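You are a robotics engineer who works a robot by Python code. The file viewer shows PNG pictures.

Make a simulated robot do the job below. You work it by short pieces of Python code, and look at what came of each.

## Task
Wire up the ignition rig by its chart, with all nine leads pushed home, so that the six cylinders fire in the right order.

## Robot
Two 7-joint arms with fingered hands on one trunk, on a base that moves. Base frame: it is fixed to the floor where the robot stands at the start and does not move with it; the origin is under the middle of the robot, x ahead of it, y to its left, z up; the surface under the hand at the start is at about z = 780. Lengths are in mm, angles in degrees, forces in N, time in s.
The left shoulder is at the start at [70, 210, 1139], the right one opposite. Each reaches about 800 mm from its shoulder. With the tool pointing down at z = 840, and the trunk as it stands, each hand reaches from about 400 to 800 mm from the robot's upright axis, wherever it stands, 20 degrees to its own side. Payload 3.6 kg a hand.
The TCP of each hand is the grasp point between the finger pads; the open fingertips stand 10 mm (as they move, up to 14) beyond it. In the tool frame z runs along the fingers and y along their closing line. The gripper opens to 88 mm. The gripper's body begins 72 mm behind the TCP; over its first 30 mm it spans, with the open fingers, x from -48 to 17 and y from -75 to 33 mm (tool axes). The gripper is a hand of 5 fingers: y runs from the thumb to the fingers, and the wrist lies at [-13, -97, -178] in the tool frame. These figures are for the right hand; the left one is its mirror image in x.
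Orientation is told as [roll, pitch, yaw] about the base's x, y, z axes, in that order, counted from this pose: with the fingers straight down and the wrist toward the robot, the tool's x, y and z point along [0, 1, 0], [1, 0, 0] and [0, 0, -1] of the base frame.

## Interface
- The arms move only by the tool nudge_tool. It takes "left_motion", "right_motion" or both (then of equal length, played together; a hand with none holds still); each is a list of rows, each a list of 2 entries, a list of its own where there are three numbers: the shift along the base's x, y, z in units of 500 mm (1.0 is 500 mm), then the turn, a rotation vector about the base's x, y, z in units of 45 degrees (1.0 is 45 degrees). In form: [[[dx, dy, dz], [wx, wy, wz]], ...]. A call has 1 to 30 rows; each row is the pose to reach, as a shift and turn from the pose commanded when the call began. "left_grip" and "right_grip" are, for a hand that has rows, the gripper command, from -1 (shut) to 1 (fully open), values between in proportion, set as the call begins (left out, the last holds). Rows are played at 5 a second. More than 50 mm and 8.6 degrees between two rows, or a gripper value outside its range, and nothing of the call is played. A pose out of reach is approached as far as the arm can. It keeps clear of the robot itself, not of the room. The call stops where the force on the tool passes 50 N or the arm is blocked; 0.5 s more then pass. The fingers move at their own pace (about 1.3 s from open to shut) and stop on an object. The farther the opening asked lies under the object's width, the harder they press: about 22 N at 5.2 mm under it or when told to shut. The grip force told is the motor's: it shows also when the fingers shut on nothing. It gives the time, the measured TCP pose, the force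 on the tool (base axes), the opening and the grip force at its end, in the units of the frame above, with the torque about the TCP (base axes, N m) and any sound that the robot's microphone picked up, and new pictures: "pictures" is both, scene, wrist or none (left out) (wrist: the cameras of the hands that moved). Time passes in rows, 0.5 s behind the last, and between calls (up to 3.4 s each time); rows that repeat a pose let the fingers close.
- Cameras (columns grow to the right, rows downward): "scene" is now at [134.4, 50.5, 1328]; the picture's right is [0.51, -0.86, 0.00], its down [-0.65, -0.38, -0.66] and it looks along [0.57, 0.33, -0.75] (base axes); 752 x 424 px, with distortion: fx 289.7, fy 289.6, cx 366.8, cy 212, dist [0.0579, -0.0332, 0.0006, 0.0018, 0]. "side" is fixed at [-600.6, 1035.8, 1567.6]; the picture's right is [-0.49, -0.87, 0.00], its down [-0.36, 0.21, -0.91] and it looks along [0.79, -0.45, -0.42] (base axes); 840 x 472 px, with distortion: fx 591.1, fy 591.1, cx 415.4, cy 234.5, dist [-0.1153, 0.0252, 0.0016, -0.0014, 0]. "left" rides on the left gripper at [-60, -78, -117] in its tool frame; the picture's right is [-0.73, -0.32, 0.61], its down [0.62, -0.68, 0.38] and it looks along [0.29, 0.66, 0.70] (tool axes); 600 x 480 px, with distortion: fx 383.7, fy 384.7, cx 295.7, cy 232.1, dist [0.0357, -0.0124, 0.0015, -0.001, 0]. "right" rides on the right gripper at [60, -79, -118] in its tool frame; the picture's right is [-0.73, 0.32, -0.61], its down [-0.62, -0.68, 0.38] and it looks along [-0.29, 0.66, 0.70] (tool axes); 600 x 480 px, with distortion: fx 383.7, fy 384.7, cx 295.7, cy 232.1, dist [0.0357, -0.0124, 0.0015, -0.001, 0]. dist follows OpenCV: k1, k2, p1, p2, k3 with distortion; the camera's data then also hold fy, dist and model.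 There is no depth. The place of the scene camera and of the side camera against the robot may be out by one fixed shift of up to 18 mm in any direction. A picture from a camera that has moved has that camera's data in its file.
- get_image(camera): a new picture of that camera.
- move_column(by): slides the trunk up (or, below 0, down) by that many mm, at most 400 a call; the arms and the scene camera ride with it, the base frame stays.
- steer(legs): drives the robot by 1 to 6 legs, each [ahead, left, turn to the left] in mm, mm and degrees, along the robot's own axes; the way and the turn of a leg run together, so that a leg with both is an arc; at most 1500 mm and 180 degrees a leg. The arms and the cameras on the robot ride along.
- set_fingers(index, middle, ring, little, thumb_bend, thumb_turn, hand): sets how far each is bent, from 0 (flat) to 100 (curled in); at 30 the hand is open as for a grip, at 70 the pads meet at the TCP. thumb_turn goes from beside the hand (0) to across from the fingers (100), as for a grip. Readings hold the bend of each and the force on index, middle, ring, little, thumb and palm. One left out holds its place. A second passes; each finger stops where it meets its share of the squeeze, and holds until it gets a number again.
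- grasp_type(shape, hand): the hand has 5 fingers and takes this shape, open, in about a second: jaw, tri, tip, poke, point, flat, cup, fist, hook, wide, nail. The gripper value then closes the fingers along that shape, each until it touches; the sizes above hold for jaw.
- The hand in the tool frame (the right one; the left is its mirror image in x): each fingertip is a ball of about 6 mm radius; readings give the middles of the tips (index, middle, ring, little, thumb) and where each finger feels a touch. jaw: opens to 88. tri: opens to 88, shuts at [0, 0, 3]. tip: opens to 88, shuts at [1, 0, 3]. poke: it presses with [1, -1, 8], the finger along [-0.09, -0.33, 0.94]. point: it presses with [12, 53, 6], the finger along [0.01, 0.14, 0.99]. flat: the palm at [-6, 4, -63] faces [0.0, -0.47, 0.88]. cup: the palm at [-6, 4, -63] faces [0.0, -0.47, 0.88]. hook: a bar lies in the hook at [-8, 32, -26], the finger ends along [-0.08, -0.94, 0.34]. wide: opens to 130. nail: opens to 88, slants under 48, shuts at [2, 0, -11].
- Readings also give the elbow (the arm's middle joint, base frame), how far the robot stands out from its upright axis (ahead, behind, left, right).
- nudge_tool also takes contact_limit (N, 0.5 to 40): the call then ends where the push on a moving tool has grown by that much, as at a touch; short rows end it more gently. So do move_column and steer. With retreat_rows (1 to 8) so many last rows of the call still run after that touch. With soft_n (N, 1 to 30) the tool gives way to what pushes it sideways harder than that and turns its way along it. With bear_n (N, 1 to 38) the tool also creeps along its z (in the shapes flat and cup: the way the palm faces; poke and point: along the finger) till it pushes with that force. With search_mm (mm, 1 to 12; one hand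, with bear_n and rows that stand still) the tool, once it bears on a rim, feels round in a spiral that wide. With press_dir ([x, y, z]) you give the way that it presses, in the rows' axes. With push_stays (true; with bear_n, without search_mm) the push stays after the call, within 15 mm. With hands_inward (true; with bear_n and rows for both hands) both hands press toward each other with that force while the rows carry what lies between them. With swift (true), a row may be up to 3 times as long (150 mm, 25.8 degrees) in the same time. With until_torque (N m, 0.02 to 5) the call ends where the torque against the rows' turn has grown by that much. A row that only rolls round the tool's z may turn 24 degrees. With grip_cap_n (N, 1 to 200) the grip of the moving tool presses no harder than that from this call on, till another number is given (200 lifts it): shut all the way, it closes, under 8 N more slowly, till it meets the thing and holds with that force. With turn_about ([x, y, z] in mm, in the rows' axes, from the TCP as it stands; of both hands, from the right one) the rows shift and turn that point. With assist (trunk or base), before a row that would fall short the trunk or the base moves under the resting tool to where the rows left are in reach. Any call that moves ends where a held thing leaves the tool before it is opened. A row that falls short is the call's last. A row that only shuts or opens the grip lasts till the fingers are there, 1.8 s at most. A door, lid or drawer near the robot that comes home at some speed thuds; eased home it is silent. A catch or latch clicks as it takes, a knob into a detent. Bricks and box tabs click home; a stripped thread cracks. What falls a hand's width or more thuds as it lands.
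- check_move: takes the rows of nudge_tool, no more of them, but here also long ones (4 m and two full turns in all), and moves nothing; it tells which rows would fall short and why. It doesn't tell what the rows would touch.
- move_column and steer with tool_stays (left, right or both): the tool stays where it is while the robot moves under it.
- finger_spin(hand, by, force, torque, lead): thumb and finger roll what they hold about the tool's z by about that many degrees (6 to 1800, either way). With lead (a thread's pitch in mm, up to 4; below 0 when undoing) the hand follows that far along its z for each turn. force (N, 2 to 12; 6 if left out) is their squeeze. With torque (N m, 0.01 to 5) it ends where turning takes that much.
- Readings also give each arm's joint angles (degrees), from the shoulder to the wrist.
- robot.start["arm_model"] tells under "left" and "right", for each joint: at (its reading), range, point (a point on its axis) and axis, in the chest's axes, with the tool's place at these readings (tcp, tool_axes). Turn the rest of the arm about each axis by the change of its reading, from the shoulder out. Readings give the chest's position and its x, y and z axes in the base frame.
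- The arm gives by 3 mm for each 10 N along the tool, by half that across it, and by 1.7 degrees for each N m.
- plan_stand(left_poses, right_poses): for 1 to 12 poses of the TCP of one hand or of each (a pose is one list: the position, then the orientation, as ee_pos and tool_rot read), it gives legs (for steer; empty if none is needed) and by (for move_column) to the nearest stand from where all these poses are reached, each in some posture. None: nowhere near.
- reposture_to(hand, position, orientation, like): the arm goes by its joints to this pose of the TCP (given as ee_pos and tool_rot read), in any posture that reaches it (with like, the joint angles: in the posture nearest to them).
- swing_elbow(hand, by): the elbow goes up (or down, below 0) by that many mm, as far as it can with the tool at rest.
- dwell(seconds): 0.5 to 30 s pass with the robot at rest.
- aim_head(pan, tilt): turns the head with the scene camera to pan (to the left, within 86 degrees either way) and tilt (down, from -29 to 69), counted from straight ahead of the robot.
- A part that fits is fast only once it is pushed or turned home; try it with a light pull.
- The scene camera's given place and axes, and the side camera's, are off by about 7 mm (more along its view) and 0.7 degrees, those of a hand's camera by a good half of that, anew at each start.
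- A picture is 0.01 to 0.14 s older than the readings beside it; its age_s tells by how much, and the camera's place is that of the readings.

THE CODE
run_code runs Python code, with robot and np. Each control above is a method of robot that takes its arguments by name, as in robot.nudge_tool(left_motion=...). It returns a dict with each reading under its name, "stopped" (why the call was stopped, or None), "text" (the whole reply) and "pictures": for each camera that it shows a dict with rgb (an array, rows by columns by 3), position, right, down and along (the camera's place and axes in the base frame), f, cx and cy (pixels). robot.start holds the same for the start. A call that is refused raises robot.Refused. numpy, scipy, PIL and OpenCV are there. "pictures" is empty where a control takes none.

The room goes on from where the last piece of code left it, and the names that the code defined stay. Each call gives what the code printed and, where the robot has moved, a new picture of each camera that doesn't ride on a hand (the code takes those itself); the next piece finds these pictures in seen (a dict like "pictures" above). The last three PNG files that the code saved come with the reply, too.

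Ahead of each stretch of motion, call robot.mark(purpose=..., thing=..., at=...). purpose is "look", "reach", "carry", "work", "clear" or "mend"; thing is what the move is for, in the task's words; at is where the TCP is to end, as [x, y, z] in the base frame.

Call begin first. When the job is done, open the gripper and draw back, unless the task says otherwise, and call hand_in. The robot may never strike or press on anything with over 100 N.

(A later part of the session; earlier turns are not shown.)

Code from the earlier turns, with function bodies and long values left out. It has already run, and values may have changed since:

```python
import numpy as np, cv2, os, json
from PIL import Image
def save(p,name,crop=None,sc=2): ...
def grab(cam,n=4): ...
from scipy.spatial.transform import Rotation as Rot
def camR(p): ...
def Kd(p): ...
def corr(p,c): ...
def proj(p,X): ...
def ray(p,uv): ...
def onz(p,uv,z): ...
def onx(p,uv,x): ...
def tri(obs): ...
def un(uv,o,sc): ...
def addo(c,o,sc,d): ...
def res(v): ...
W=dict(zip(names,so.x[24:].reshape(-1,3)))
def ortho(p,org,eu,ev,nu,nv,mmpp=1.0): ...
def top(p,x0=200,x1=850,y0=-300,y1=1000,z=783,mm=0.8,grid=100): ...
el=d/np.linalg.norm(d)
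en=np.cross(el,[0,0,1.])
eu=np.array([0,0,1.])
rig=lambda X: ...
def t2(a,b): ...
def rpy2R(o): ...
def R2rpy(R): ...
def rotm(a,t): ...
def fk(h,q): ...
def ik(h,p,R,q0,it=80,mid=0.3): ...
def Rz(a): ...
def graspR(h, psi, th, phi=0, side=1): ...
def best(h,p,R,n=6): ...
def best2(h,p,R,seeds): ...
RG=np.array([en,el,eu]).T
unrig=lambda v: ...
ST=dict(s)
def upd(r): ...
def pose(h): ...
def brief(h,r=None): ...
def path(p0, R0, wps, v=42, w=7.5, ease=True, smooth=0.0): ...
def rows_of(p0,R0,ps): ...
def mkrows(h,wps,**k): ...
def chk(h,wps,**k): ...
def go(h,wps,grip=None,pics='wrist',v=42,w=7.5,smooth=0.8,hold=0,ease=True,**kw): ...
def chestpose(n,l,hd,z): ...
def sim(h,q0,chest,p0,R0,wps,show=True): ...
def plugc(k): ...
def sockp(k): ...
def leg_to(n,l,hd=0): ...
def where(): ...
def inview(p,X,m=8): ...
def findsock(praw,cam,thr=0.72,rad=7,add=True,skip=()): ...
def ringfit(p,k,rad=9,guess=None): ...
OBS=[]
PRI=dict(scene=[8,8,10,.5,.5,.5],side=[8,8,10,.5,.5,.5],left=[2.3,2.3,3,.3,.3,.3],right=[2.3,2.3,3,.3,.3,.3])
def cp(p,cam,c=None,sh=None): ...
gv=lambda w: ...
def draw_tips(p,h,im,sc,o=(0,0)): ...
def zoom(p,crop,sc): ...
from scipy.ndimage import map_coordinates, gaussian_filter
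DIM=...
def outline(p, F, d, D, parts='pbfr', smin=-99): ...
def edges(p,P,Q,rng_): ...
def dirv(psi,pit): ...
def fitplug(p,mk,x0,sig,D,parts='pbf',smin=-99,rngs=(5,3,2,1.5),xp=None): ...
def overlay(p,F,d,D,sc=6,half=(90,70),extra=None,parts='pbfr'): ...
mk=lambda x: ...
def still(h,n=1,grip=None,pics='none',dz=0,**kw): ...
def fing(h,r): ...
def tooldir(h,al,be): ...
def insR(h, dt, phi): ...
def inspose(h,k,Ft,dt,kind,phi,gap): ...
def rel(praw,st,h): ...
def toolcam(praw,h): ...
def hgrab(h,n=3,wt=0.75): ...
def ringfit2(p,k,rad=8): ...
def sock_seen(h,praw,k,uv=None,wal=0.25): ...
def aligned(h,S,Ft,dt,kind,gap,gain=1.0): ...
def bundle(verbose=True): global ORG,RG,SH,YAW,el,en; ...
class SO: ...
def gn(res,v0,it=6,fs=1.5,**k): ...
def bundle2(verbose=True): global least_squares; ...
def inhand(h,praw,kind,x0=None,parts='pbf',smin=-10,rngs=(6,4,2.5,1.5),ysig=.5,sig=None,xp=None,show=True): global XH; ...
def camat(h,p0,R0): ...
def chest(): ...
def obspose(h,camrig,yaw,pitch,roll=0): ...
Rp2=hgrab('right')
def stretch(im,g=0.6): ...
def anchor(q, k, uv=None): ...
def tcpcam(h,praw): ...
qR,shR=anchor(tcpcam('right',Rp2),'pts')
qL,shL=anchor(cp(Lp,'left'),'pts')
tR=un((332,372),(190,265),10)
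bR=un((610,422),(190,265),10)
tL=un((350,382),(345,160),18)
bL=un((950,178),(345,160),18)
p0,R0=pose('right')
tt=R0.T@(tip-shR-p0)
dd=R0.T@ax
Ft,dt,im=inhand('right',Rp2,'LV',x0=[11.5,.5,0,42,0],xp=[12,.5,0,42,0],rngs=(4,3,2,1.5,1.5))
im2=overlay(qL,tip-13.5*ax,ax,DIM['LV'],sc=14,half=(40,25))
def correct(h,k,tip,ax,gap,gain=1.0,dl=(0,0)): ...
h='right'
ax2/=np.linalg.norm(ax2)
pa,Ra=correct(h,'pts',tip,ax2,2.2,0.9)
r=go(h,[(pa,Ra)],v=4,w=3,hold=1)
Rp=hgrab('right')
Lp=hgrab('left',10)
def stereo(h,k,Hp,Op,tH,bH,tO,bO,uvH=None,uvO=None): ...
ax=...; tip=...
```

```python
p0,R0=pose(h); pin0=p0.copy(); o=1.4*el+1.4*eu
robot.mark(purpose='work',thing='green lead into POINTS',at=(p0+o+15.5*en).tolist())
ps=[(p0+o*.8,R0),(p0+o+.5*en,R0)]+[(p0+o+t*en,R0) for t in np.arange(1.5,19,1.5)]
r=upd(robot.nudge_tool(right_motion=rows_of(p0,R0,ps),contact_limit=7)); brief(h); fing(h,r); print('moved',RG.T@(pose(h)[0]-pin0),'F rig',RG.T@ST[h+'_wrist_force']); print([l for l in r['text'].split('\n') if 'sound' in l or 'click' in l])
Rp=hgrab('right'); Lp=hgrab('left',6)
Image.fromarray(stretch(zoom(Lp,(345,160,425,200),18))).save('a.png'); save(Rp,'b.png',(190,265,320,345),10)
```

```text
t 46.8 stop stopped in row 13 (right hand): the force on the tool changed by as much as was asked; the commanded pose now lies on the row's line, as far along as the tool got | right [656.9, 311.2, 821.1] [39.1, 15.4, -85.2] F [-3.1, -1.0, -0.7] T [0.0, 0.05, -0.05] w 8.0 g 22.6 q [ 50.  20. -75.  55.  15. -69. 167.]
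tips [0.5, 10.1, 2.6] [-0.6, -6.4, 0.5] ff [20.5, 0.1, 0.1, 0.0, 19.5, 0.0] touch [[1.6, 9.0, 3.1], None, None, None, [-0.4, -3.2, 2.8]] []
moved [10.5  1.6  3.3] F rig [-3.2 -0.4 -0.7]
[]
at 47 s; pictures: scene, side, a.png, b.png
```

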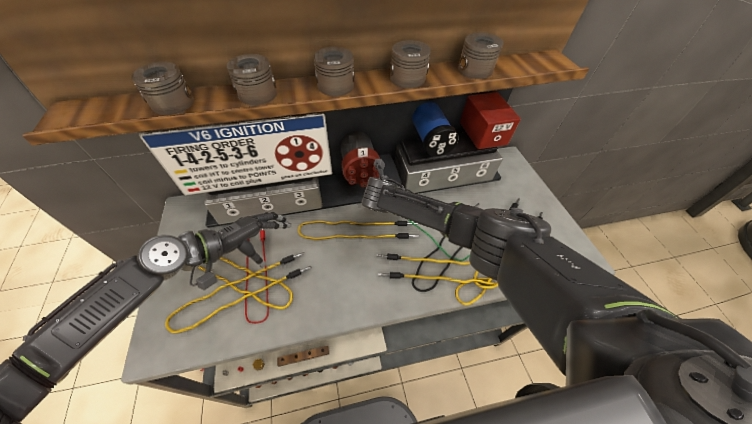

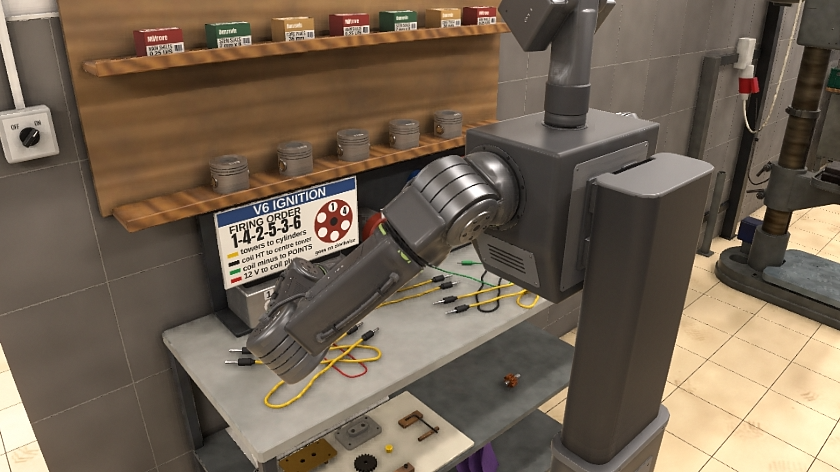

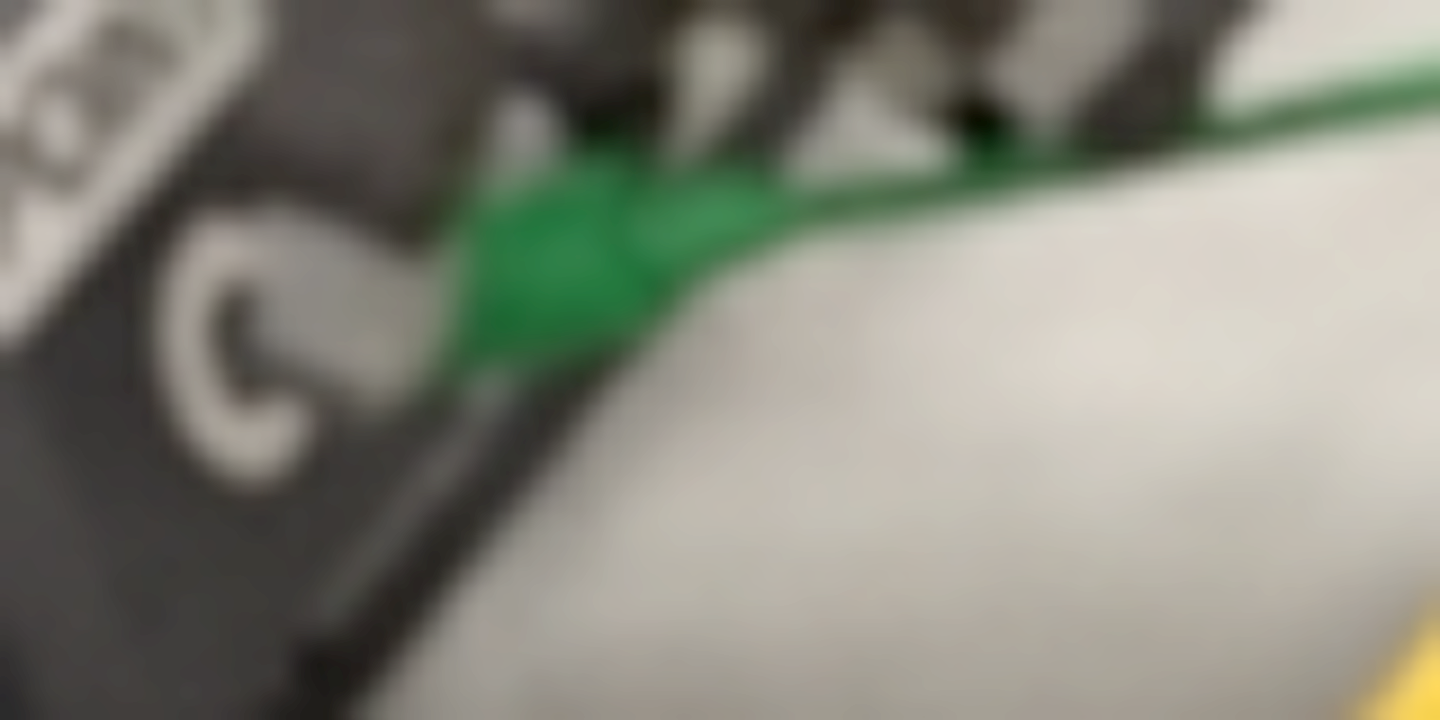

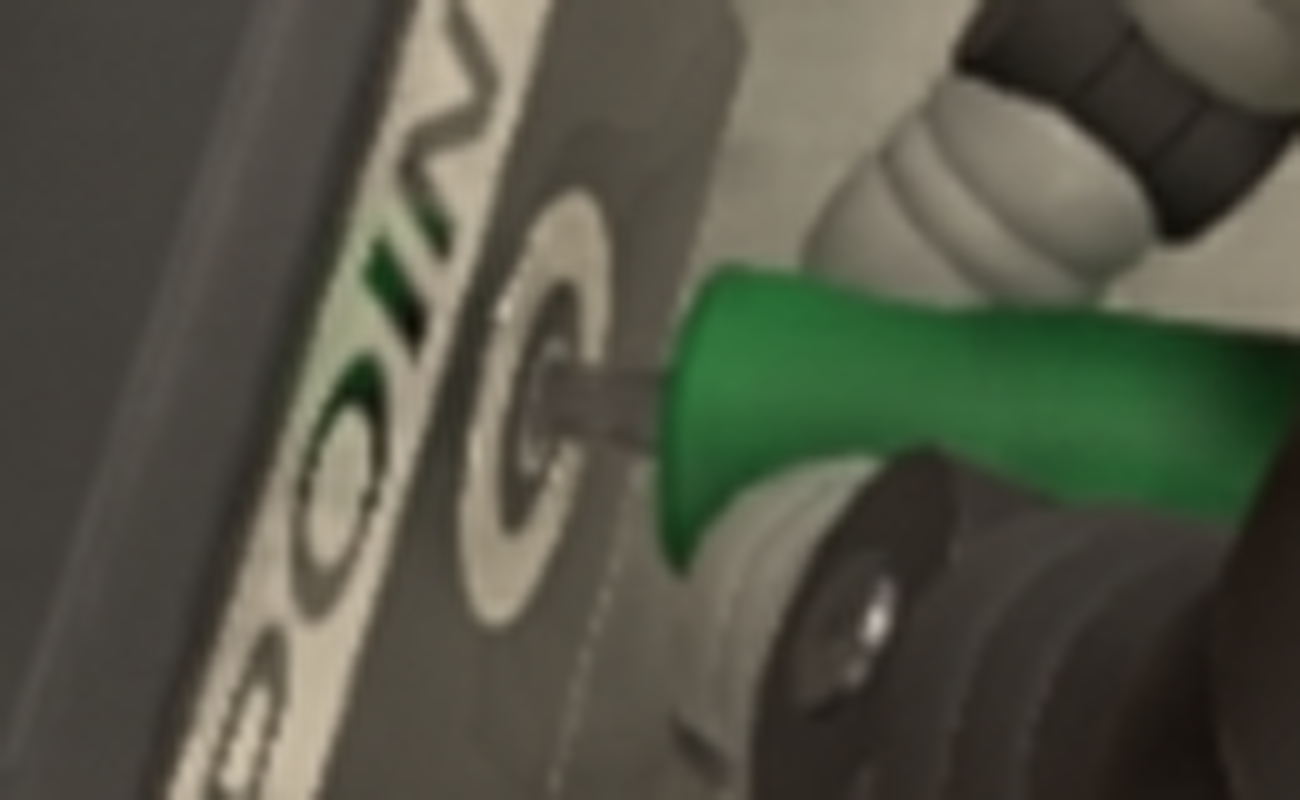

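```python
p0,R0=pose(h); o=1.0*el-1.2*eu
ps=[(p0+o*min(1,t/3)+t*en,R0) for t in np.arange(1.5,16,1.5)]
r=upd(robot.nudge_tool(right_motion=rows_of(p0,R0,ps),contact_limit=16)); brief(h); fing(h,r); print('moved',RG.T@(pose(h)[0]-pin0),'F rig',RG.T@ST[h+'_wrist_force']); print([l for l in r['text'].split('\n') if not l.startswith(('left','right','chest','robot','head','trunk','stands'))])
Rp=hgrab('right'); Lp=hgrab('left',6)
Image.fromarray(stretch(zoom(Lp,(345,160,425,200),18))).save('a.png'); save(Rp,'b.png',(190,265,320,345),10)
```

```text
t 49.3 stop None | right [665.7, 314.5, 820.3] [38.9, 15.5, -85.3] F [-18.6, -2.7, 2.8] T [0.01, 0.09, -0.12] w 8.1 g 22.2 q [ 51.  17. -75.  48.  16. -66. 165.]
tips [0.5, 10.1, 2.6] [-3.0, -6.3, 1.2] ff [24.2, 0.0, 0.0, 0.0, 21.8, 0.0] touch [[0.8, 9.3, 3.6], None, None, None, [-1.7, -3.4, 1.3]] [('heard', 'snap')]
moved [19.8  3.1  2.5] F rig [-18.8   1.1   2.8]
['time_s: 49.3', 'heard: snap']
at 49 s; pictures: scene, side, a.png, b.png
```

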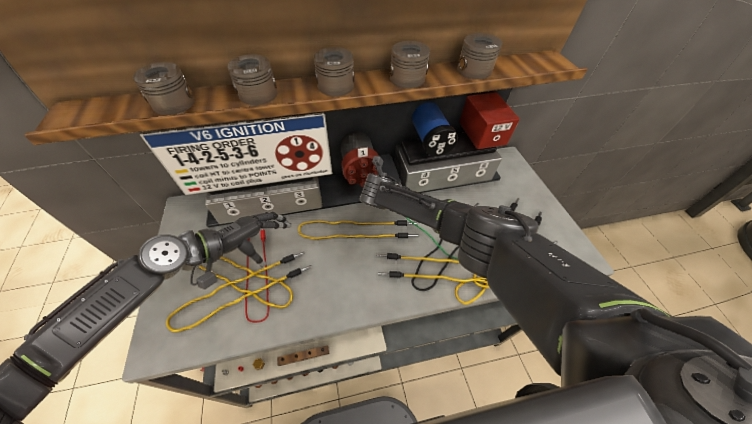

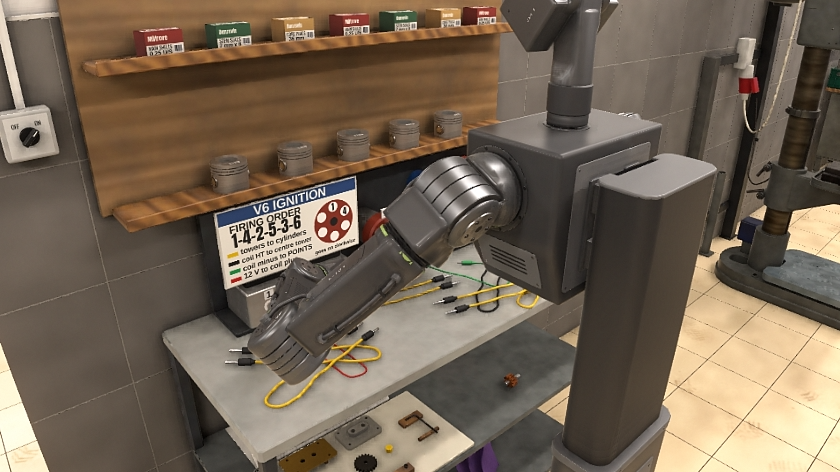

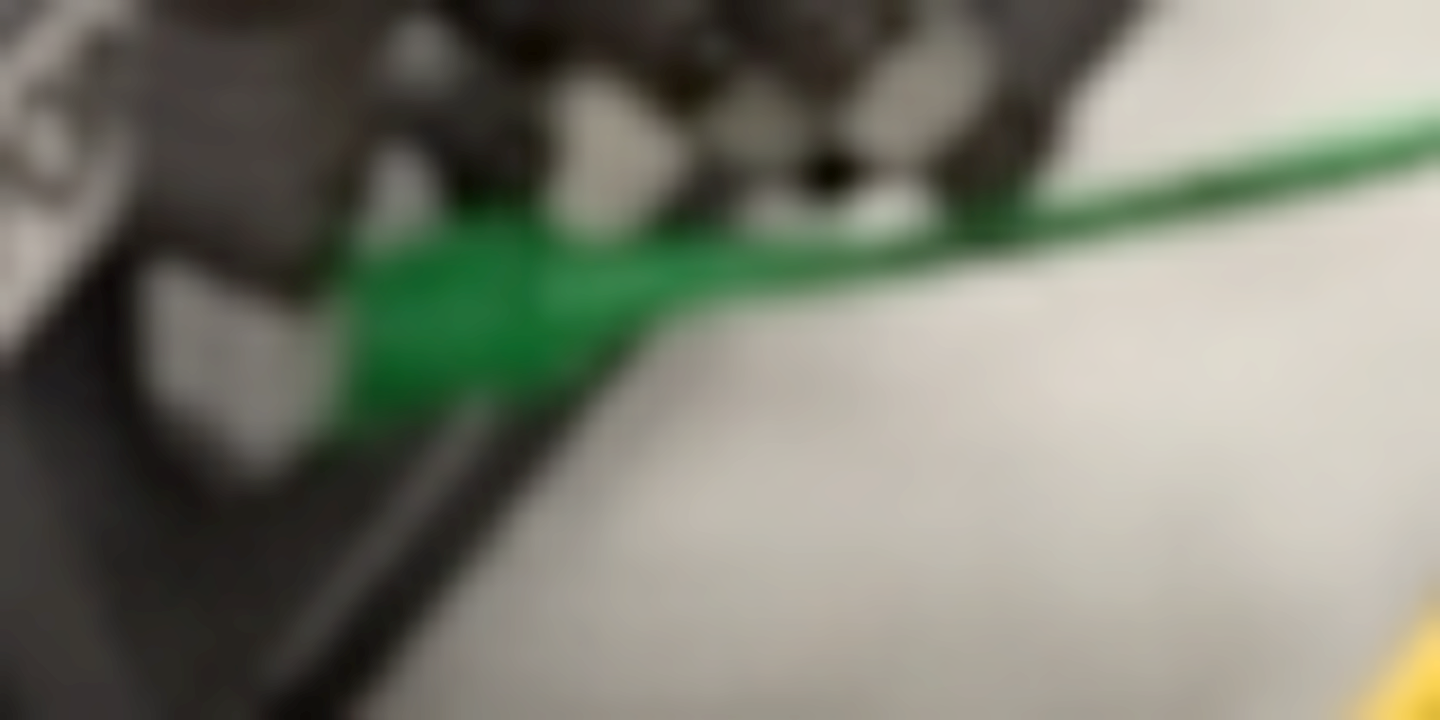

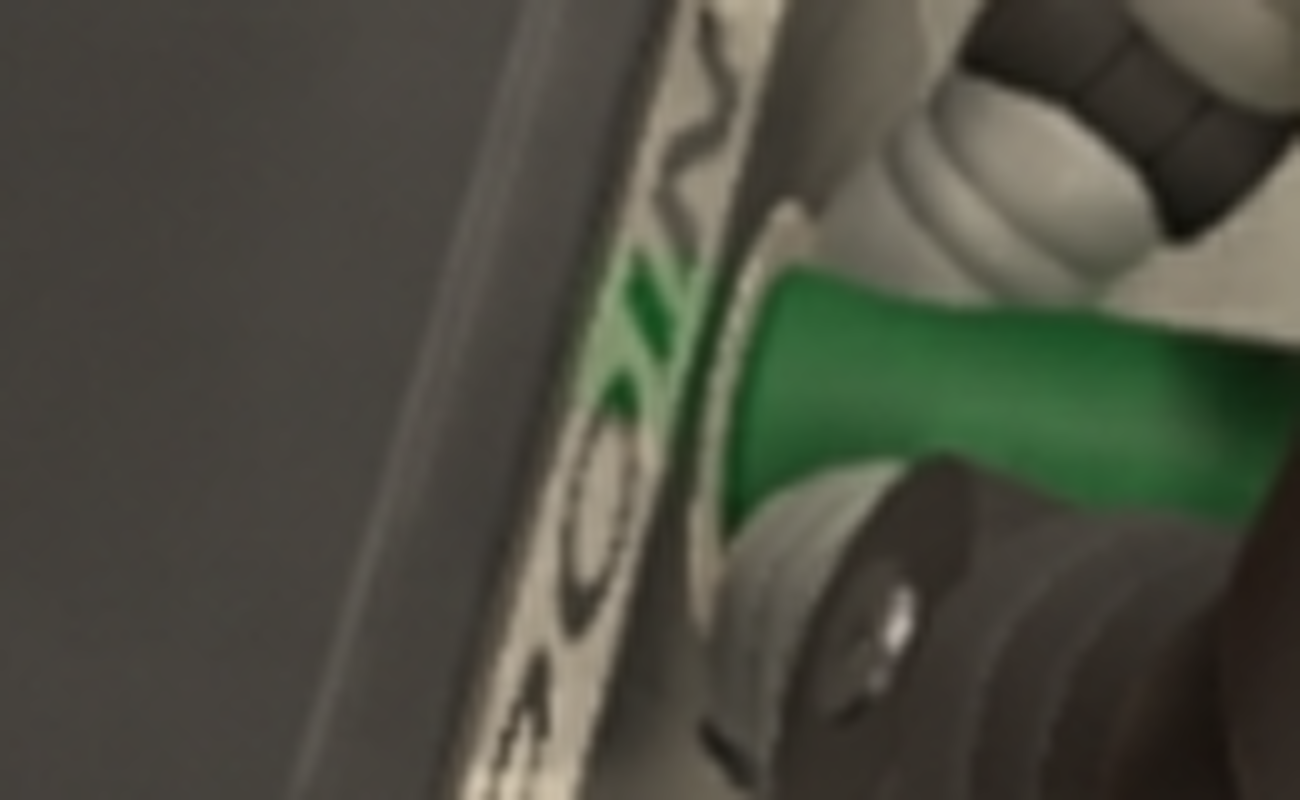

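```python
p0,R0=pose(h); phome=p0.copy()
robot.mark(purpose='work',thing='light pull on the green lead at POINTS',at=(p0-4*en).tolist())
ps=[(p0-t*en,R0) for t in (3,6,8,9,10,10,10)]
r=upd(robot.nudge_tool(right_motion=rows_of(p0,R0,ps))); brief(h); fing(h,r); print('moved',RG.T@(pose(h)[0]-phome),'F rig',RG.T@ST[h+'_wrist_force'])
Rp=hgrab('right'); save(Rp,'b.png',(190,265,320,345),10)
```

```text
t 50.8 stop None | right [662.5, 313.5, 819.5] [39.2, 15.5, -85.1] F [1.9, -2.8, -0.3] T [-0.05, -0.04, -0.04] w 8.0 g 21.5 q [ 50.  19. -74.  52.  15. -68. 166.]
tips [0.5, 10.1, 2.6] [-1.0, -6.7, 0.6] ff [21.9, 0.1, 0.0, 0.1, 18.5, 0.0] touch [[1.3, 9.1, 2.7], None, None, None, [-1.0, -3.2, 0.6]] []
moved [-3.3 -0.3 -0.8] F rig [ 1.3 -3.1 -0.3]
at 51 s; pictures: scene, side, b.png
```

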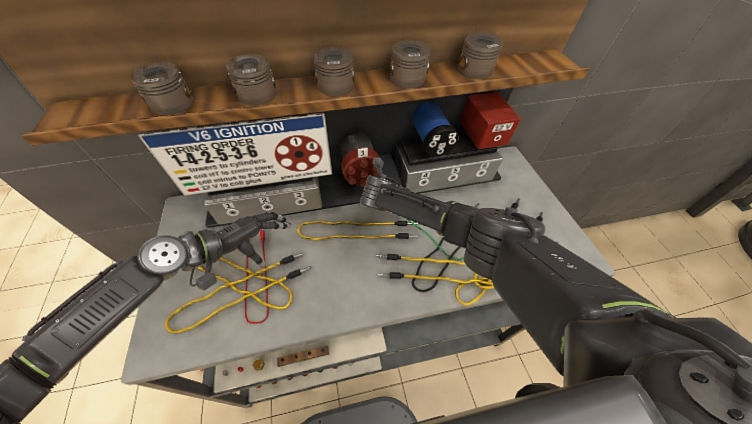

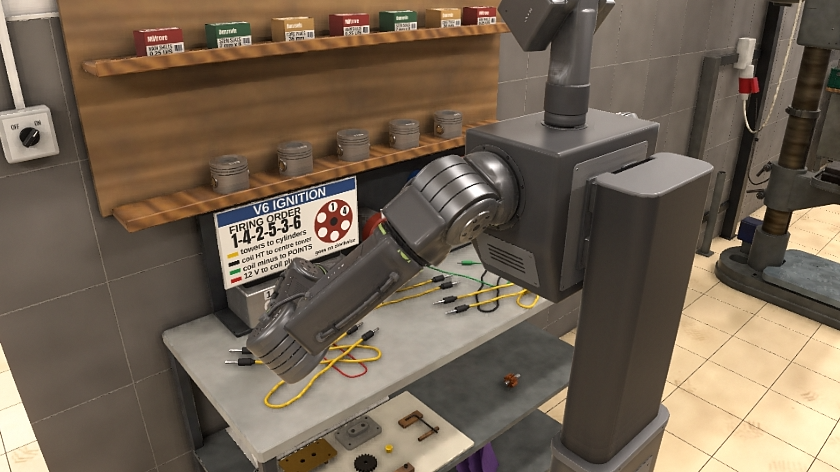

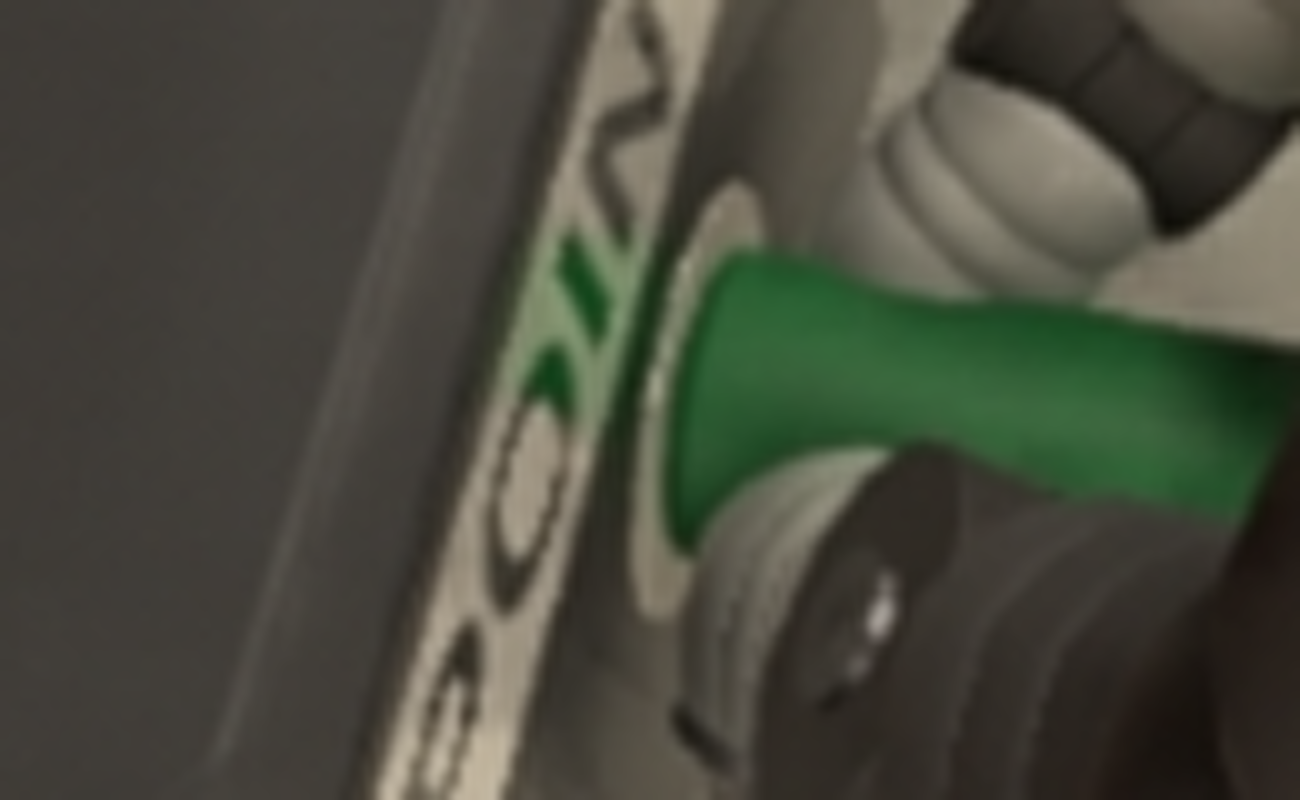

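```python
def release_to(h,wps,w=26,back=35,v=40,ww=7.5,up=None,check=True):
    # open on the spot for two rows, slip off the plug along the fingers, then flow on through wps
    p0,R0=pose(h); d=-R0[:,2]*back if up is None else up
    ps=[(p0,R0)]*2+[(p0+d*.2,R0)]+path(p0+d*.2,R0,[(p0+d,R0)]+list(wps),v=v,w=ww,smooth=.7)
    rows=rows_of(p0,R0,ps); assert len(rows)<=30,len(rows)
    if check:
        c=robot.check_move(**{h+'_motion':rows})['text']
        if not c.startswith('every row'): print(c); return None
    r=upd(robot.nudge_tool(**{h+'_motion':rows,h+'_grip':gv(w)})); brief(h); return r
def hover(h,c,psi,th=30,dist=70):
    R=graspR(h,psi,th); return c-R[:,2]*dist,R
c,psi=plugc('B1'); hov,Rg=hover('right',c,psi)
robot.mark(purpose='reach',thing='yellow lead for cylinder 5, first plug',at=c.tolist())
r=release_to('right',[(hov+[0,0,15],Rg),(hov,Rg)],w=30)
Rp=hgrab('right'); save(Rp,'a.png'); Lp=hgrab('left',4); save(Lp,'b.png',(300,120,480,240),7)
```

```text
t 56.5 stop None | right [471.8, 283.4, 850.0] [30.0, 0.3, -4.2] F [0.3, 0.4, 0.6] T [0.01, 0.0, 0.01] w 32.2 g 0.0 q [ 48.  64. -95. 108.  -3. -32. 126.]
at 56 s; pictures: scene, side, a.png, b.png
```

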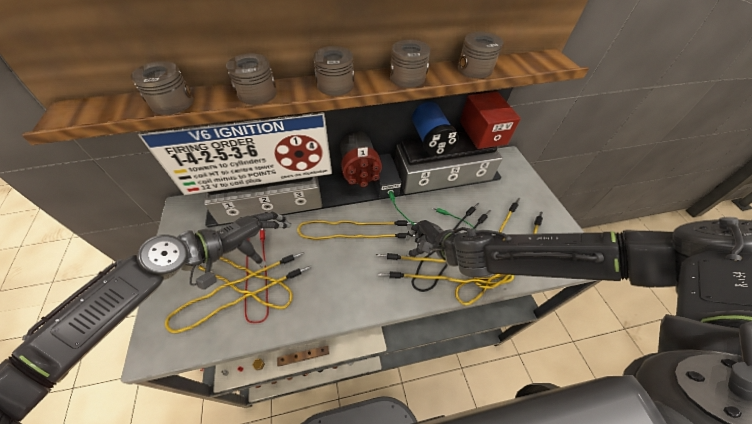

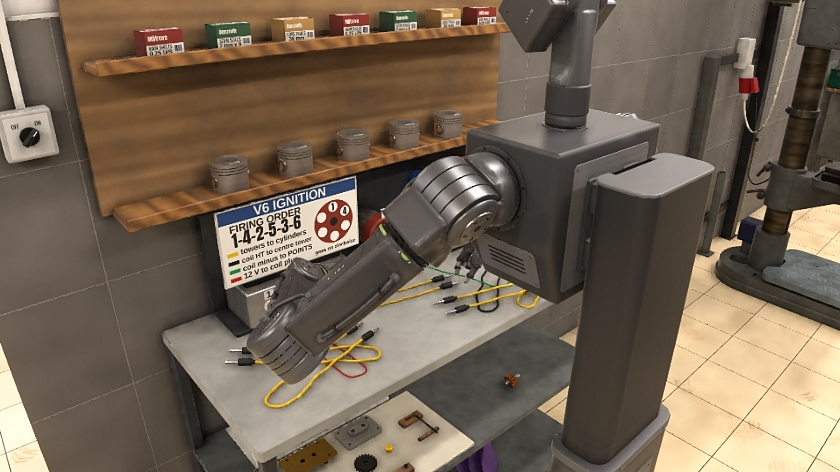

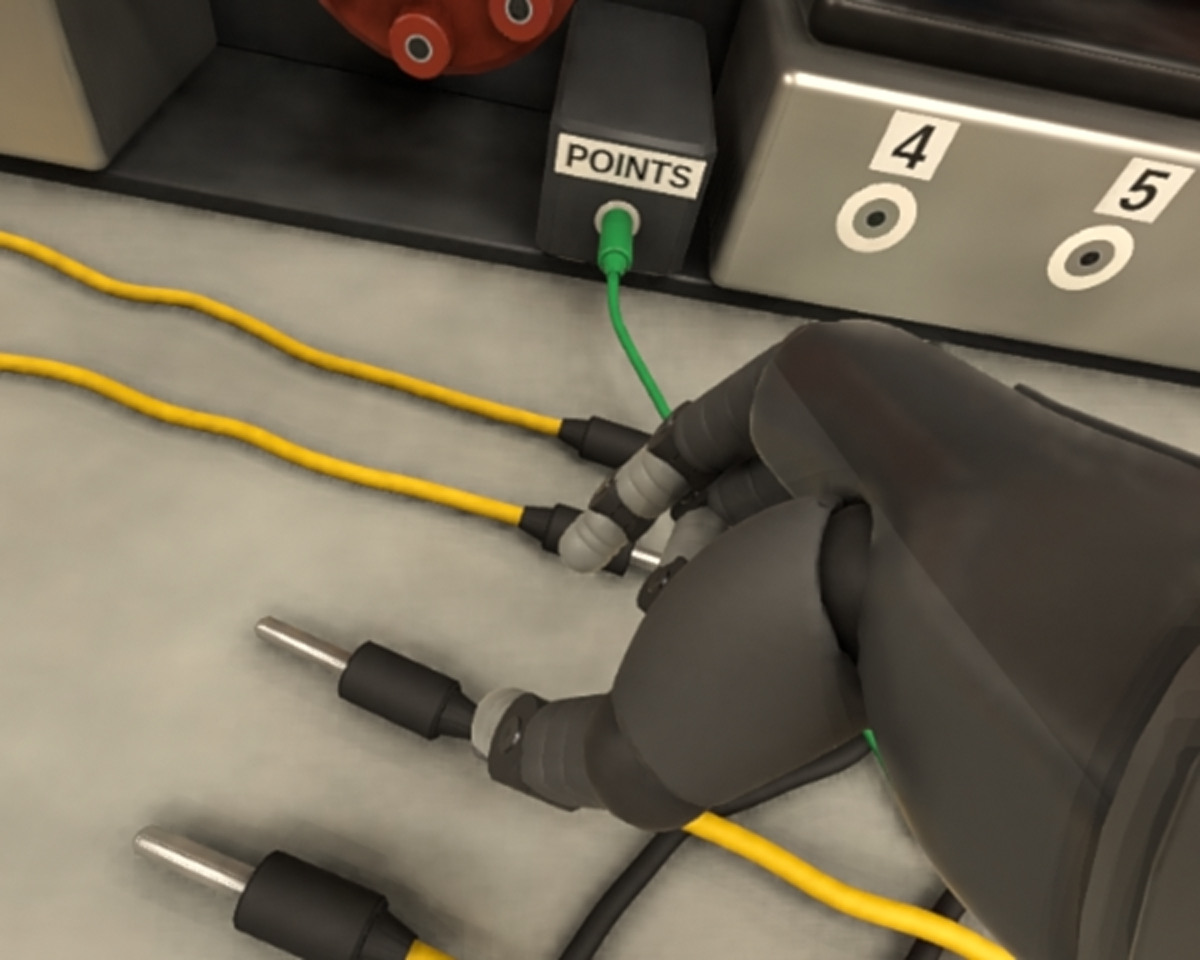

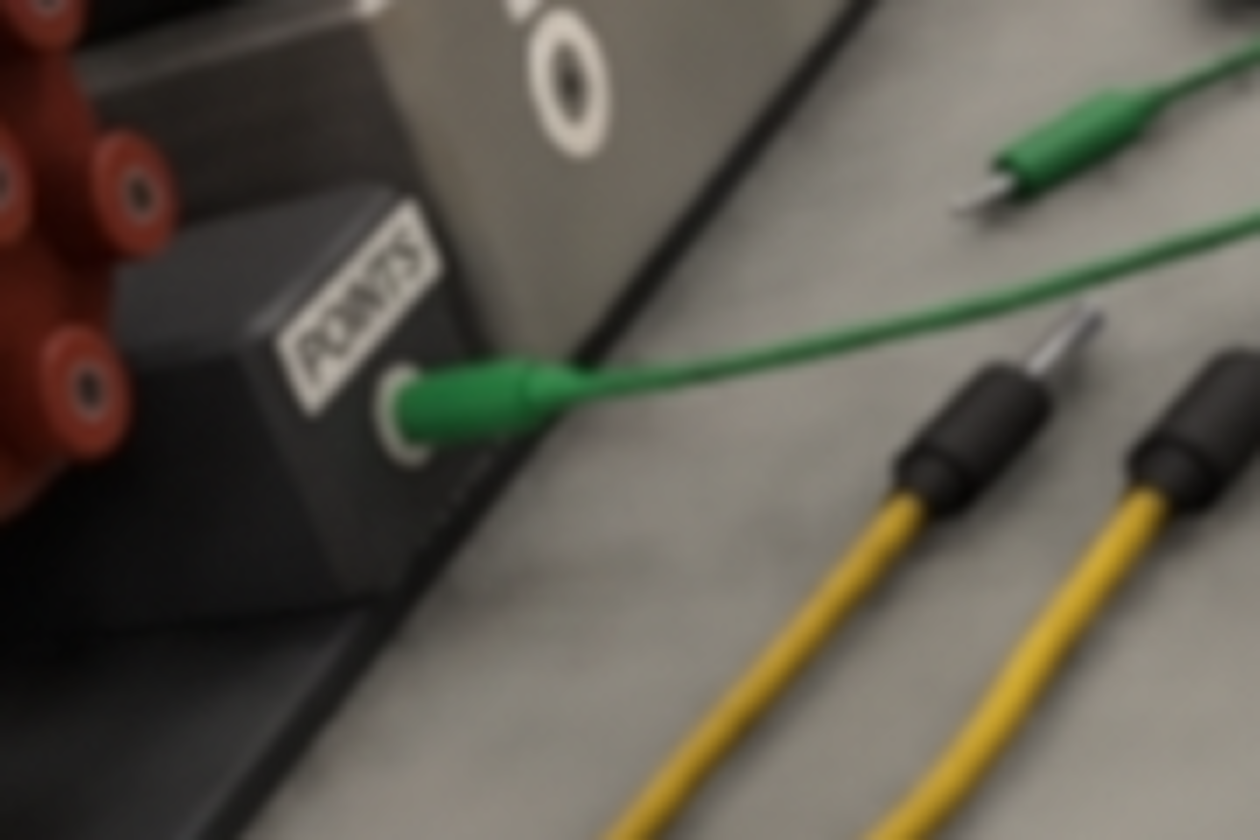

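```python
T=findsock(Rp,'right',rad=6,thr=.85,skip=('pts',)); T=findsock(Lp,'left',rad=6,thr=.85,skip=('pts',)); OBS.pop(-4); bundle2()
def outline2(p,F,d,D,parts,smin=-99):
    P,Q=outline(p,F,d,D,parts,smin); kind=np.zeros(len(P),int)
    if 'p' in parts: kind[:23]=1
    if 'e' in parts:
        v=p['position']-F; ax=v@d; v=v-d*ax; v/=np.linalg.norm(v); m=np.cross(d,v); PP=[];QQ=[]
        sgv=1 if (p['position']-(F-D['lb']*d))@d>0 else -1
        for a in (-1.25,-1.1,-.95,.95,1.1,1.25):
            nn=np.cos(a)*v*sgv+np.sin(a)*m; tt=-np.sin(a)*v*sgv+np.cos(a)*m; A=F-D['lb']*d+(D['rb']-.3)*nn; o=np.cross(tt,p['position']-A); o/=np.linalg.norm(o); o*=-np.sign(o@d); PP.append(A); QQ.append(A+.3*o)
        P=np.vstack([P,PP]);Q=np.vstack([Q,QQ]);kind=np.r_[kind,np.zeros(6,int)]
    return P,Q,kind
def edges2(p,P,Q,kind,rng_,col):
    a=proj(p,P); n=proj(p,Q)-a; n/=np.linalg.norm(n,axis=1)[:,None]; ts=np.arange(-rng_,rng_+.01,.1)
    f=p['rgb'].astype(float); key='_'+col
    if key not in p:
        lum=gaussian_filter(f.mean(2),.5)
        body={'k':lum,'g':-2.5*gaussian_filter(f[...,1]-.5*(f[...,0]+f[...,2]),.5),'r':-1.5*gaussian_filter(f[...,0]-.5*(f[...,1]+f[...,2]),.5)}[col]
        p[key]=(body,lum)
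    tg=np.c_[-n[:,1],n[:,0]]
    def smp(g,o):
        return sum(map_coordinates(g,(a[:,None,:]+(ts[None,:,None]+o)*n[:,None,:]+e*tg[:,None,:])[...,::-1].transpose(2,0,1),order=1,mode='nearest') for e in (-1,0,1))/3
    G0=smp(p[key][0],.6)-smp(p[key][0],-.6); G1=smp(p[key][1],.6)-smp(p[key][1],-.6)
    G=np.where(kind[:,None]==0,G0,G1).clip(0,None); i=(G*np.exp(-.5*(ts/(rng_*1.2))**2)).argmax(1)
    wt=np.clip(G[np.arange(len(i)),i]/20,0,1)*np.where(kind==1,.6,1)*(np.abs(ts[i])<rng_-.05)
    hh,ww=f.shape[:2]; wt=wt*((a[:,0]>3)&(a[:,0]<ww-4)&(a[:,1]>3)&(a[:,1]<hh-4))
    return a+ts[i][:,None]*n,n,wt
def fitmv(views,mk,x0,xp,sig,col,rngs=(5,3,2,1.5,1.2),extra=None):
    # views: list of (cam,parts,smin,weight); mk(x,i)->F,d,D
    x=np.array(x0,float)
    for rg in rngs:
        E=[edges2(p,*outline2(p,*mk(x,i),parts,smin),rg,col) for i,(p,parts,smin,w_) in enumerate(views)]
        def f(x):
            r=[((proj(p,outline2(p,*mk(x,i),parts,smin)[0])-E[i][0])*E[i][1]).sum(1)*E[i][2]*w_/0.5 for i,(p,parts,smin,w_) in enumerate(views)]
            return np.concatenate(r+[(x-xp)/sig]+([extra(x)] if extra else []))
        so=gn(f,x,it=4,fs=1.); x=so.x
    return x,np.sqrt(np.mean(so.fun**2))*.5,np.sqrt(np.diag(np.linalg.inv(so.jac.T@so.jac)))
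qR=tcpcam('right',Rp); qL=tcpcam('left',Lp); D=DIM['HT']; c,psi=plugc('B1'); F0=c+14*dirv(psi,0)
mk=lambda x,i:(x[:3],dirv(x[3],x[4]),dict(D,rb=x[5],lp=x[6],rp=x[7],lb=x[8]))
xp=np.array([F0[0],F0[1],788,psi,-2,8,30,3,26])
x,rms,sd=fitmv([(qR,'pbfe',-99,1),(qL,'pbfe',-99,.7)],mk,xp,xp,[4,4,2,5,5,1,3,1,3],'k',rngs=(7,5,3,2,1.5,1.2)); print(x.round(2).tolist(),rms,sd.round(2).tolist())
Image.fromarray(overlay(qR,*mk(x,0))).save('a.png'); Image.fromarray(overlay(qL,*mk(x,0),sc=9,half=(50,45))).save('b.png')
```

```text
right c4(0.8,1.8|0.96) c5(1.2,2.2|0.96) T5(0.2,1.2|1.00)
left c2(-0.2,0.0|0.97) c4(-0.5,0.0|0.95) c5(-1.2,-0.2|0.93) c6(-2.0,-0.5|0.92) minus(-0.2,-0.2|0.91) plus(-0.2,-0.2|0.90) HT(-0.2,-0.2|0.89) T1(0.0,0.0|0.97) T4(0.0,-0.2|0.95) T2(-0.2,0.0|0.93) T5(0.0,0.0|0.95) T3(0.0,0.0|0.97) T6(0.2,0.0|0.97) TC(0.0,0.0|0.96)
rms 0.43 yaw 11.46 ORG [657.  391.9   0. ] SH [ -2.2 -11.    0.3] sd TC [0.6 0.5 0.6]
scene [4.11, 2.75, -6.66, 0.76, -0.85, -0.23] sd [3.24, 4.25, 4.51, 0.19, 0.14, 0.12]
side [3.98, 7.87, 0.22, -0.15, -0.1, 0.15] sd [4.21, 4.12, 2.74, 0.19, 0.19, 0.16]
left [0.36, 0.95, -8.25, -0.06, 0.18, -0.16] sd [1.01, 0.9, 0.92, 0.11, 0.1, 0.1]
right [2.04, -2.84, -2.4, 0.07, -0.44, 0.28] sd [0.61, 0.65, 0.69, 0.11, 0.09, 0.1]
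pose resid [0.1 0.  0.4 0.3 0.1 0.  0.2 0.7 0.5 0.2 0.4 0.3 0.2] [0.2 0.1 0.8 0.7 0.4 0.2 1.3 1.  0.9 0.3 0.7 0.9 0.5]
{'c1': [0.0, 359.8, 837.5], 'c2': [-0.0, 269.7, 837.5], 'c3': [0.0, 180.0, 837.5], 'c4': [-0.1, -180.0, 837.5], 'c5': [0.0, -270.2, 837.5], 'c6': [0.0, -360.2, 837.5], 'pts': [0.2, -80.0, 815.6], 'minus': [0.1, -178.9, 979.1], 'plus': [0.0, -231.2, 979.1], 'HT': [0.1, -205.1, 951.1], 'V12': [0.0, -360.3, 967.2], 'T1': [-0.0, -0.0, 941.9], 'T4': [-0.0, -32.8, 923.0], 'T2': [-0.0, -32.9, 885.0], 'T5': [0.0, 0.0, 866.1], 'T3': [0.0, 32.8, 885.1], 'T6': [0.0, 32.8, 923.0], 'TC': [0.0, 0.0, 904.0]}
z [('A1', (788.0), (786.0)), ('A2', (787.0), (785.0)), ('B1', (788.0), (782.0)), ('B2', (789.0), (784.0)), ('G1', (787.0), (783.0)), ('G2', (786.0), (784.0)), ('K1', (788.0), (787.0)), ('K2', (785.0), (789.0))]
[475.9, 333.25, 786.03, 83.13, -1.97, 7.91, 30.86, -0.79, 27.69] 0.2641407870590006 [0.13, 0.13, 0.29, 0.38, 0.88, 0.06, 0.47, 0.11, 0.18]
at 56 s; pictures: a.png, b.png
```

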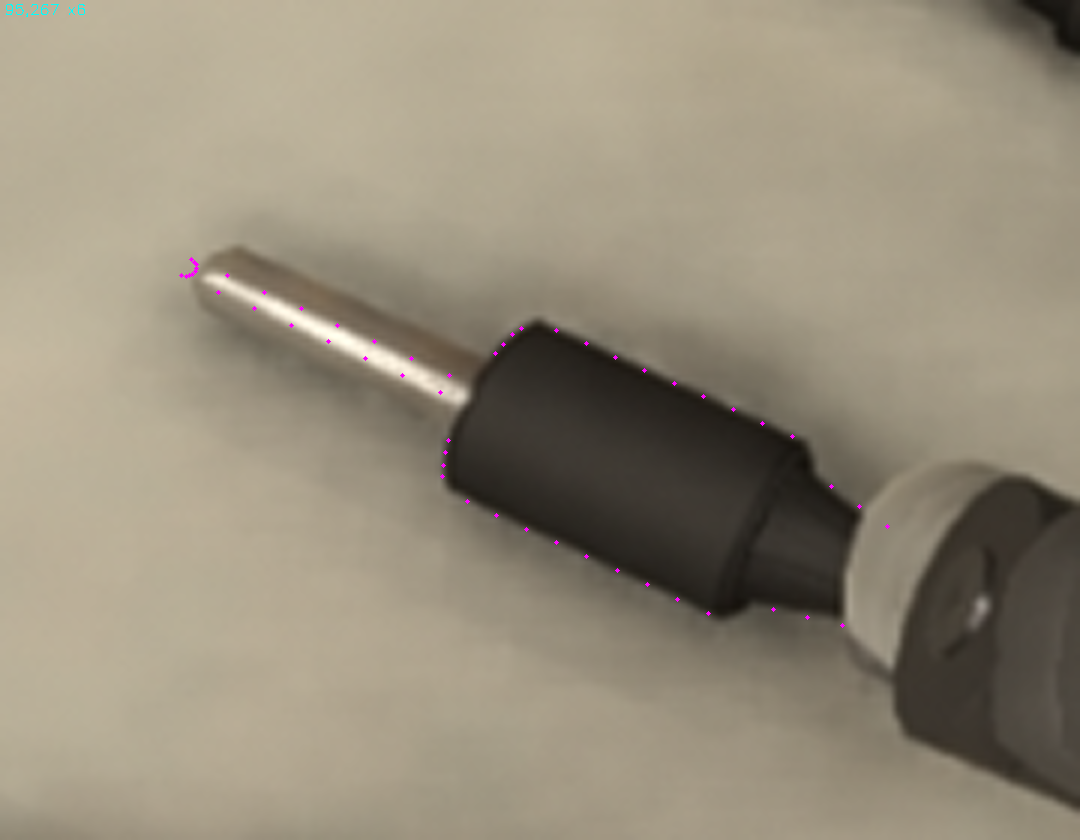

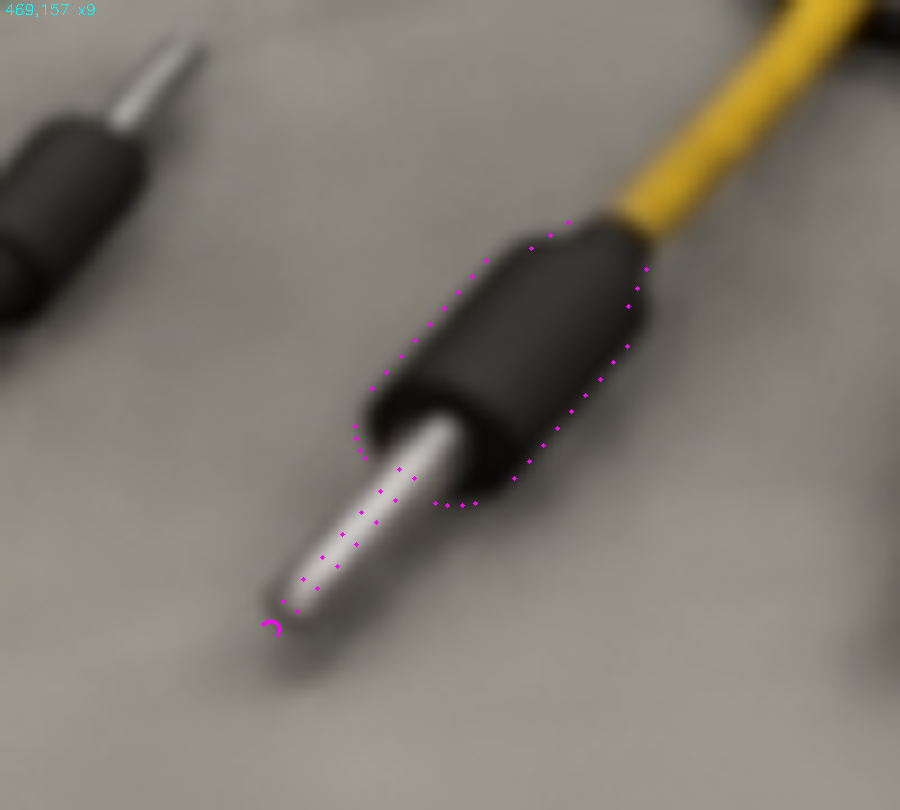

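```python
DIM['HT'].update(rb=8.,lb=27.5,lp=30.,rp=3.)
def tablefit(h,praw,F0,psi,kind,col,parts='bfe',smin=-99,rngs=(7,5,3,2,1.5,1.2),z=None):
    q=tcpcam(h,praw); D=DIM[kind]; z=z or (787. if kind=='HT' else 785.7)
    mk=lambda x,i:(np.array([x[0],x[1],x[3]]),dirv(x[2],x[4]),D); xp=np.array([F0[0],F0[1],psi,z,-2])
    x,rms,sd=fitmv([(q,parts,smin,1)],mk,xp,xp,[6,6,8,.15,1.],col,rngs); print('table fit',x,'rms %.2f'%rms)
    F,d,_=mk(x,0); return F,x[2],overlay(q,F,d,D,sc=5)
def grasp(h,F,psi,ahead=15.5,th=30,z=791.4,w=None,thing=None):
    d=dirv(psi,0); R=graspR(h,psi,th); tg=F-ahead*d-R@np.array([.4 if h=='right' else -.4,.5,3.]); tg[2]=z
    if thing: robot.mark(purpose='reach',thing=thing,at=tg.tolist())
    p0,R0=pose(h); ps=path(p0,R0,[(tg+[0,0,24]-6*d,R),(tg+[0,0,4],R)],v=26,w=6,smooth=.7)+[(tg+[0,0,1.5],R),(tg,R),(tg,R)]
    a={h+'_motion':rows_of(p0,R0,ps)}
    if w: a[h+'_grip']=gv(w)
    r=upd(robot.nudge_tool(**a)); brief(h); fing(h,r); e=tg-pose(h)[0]; print('err',e)
    dz=float(np.clip(e[2],-2,2)) if abs(e[2])>.7 else 0
    if ST[h+'_wrist_force'][2]>2.5: dz=.3*(ST[h+'_wrist_force'][2]-1)
    r=still(h,1,grip=-1,dz=dz); fing(h,r); return tg
F,psi,im=tablefit('right',Rp,x[:3],x[3],'HT','k')
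tg=grasp('right',F,psi,thing='yellow lead for cylinder 5, first plug')
Rp=hgrab('right'); Image.fromarray(im).save('a.png'); save(Rp,'b.png',(130,230,350,370),6)
```

```text
table fit [475.7 333.   82.8 787.   -1.9] rms 0.17
t 58.0 stop None | right [474.4, 316.9, 791.0] [30.0, 0.0, -6.9] F [-0.1, 0.1, 0.4] T [0.01, 0.04, 0.0] w 32.2 g 0.1 q [ 41.  52. -93.  97. -12. -35. 134.]
tips [0.1, 20.7, 3.4] [-1.2, -21.7, 1.6] ff [0.1, 0.0, 0.0, 0.1, 0.8, 0.0] touch [None, None, None, None, [-3.4, -24.1, 9.0]] []
err [-1.4 -1.1  0.4]
t 59.7 stop None | right [474.5, 316.8, 790.9] [30.0, 0.0, -6.9] F [-0.5, -0.9, 0.2] T [0.02, 0.01, -0.02] w 11.3 g 10.1 q [ 41.  52. -93.  97. -12. -35. 134.]
tips [5.2, 9.0, 2.9] [0.0, -11.7, 2.6] ff [11.1, 0.1, 0.0, 0.0, 12.0, 0.0] touch [[4.7, 6.0, 2.7], None, None, None, [0.9, -7.9, 3.1]] []
at 60 s; pictures: scene, side, a.png, b.png
```

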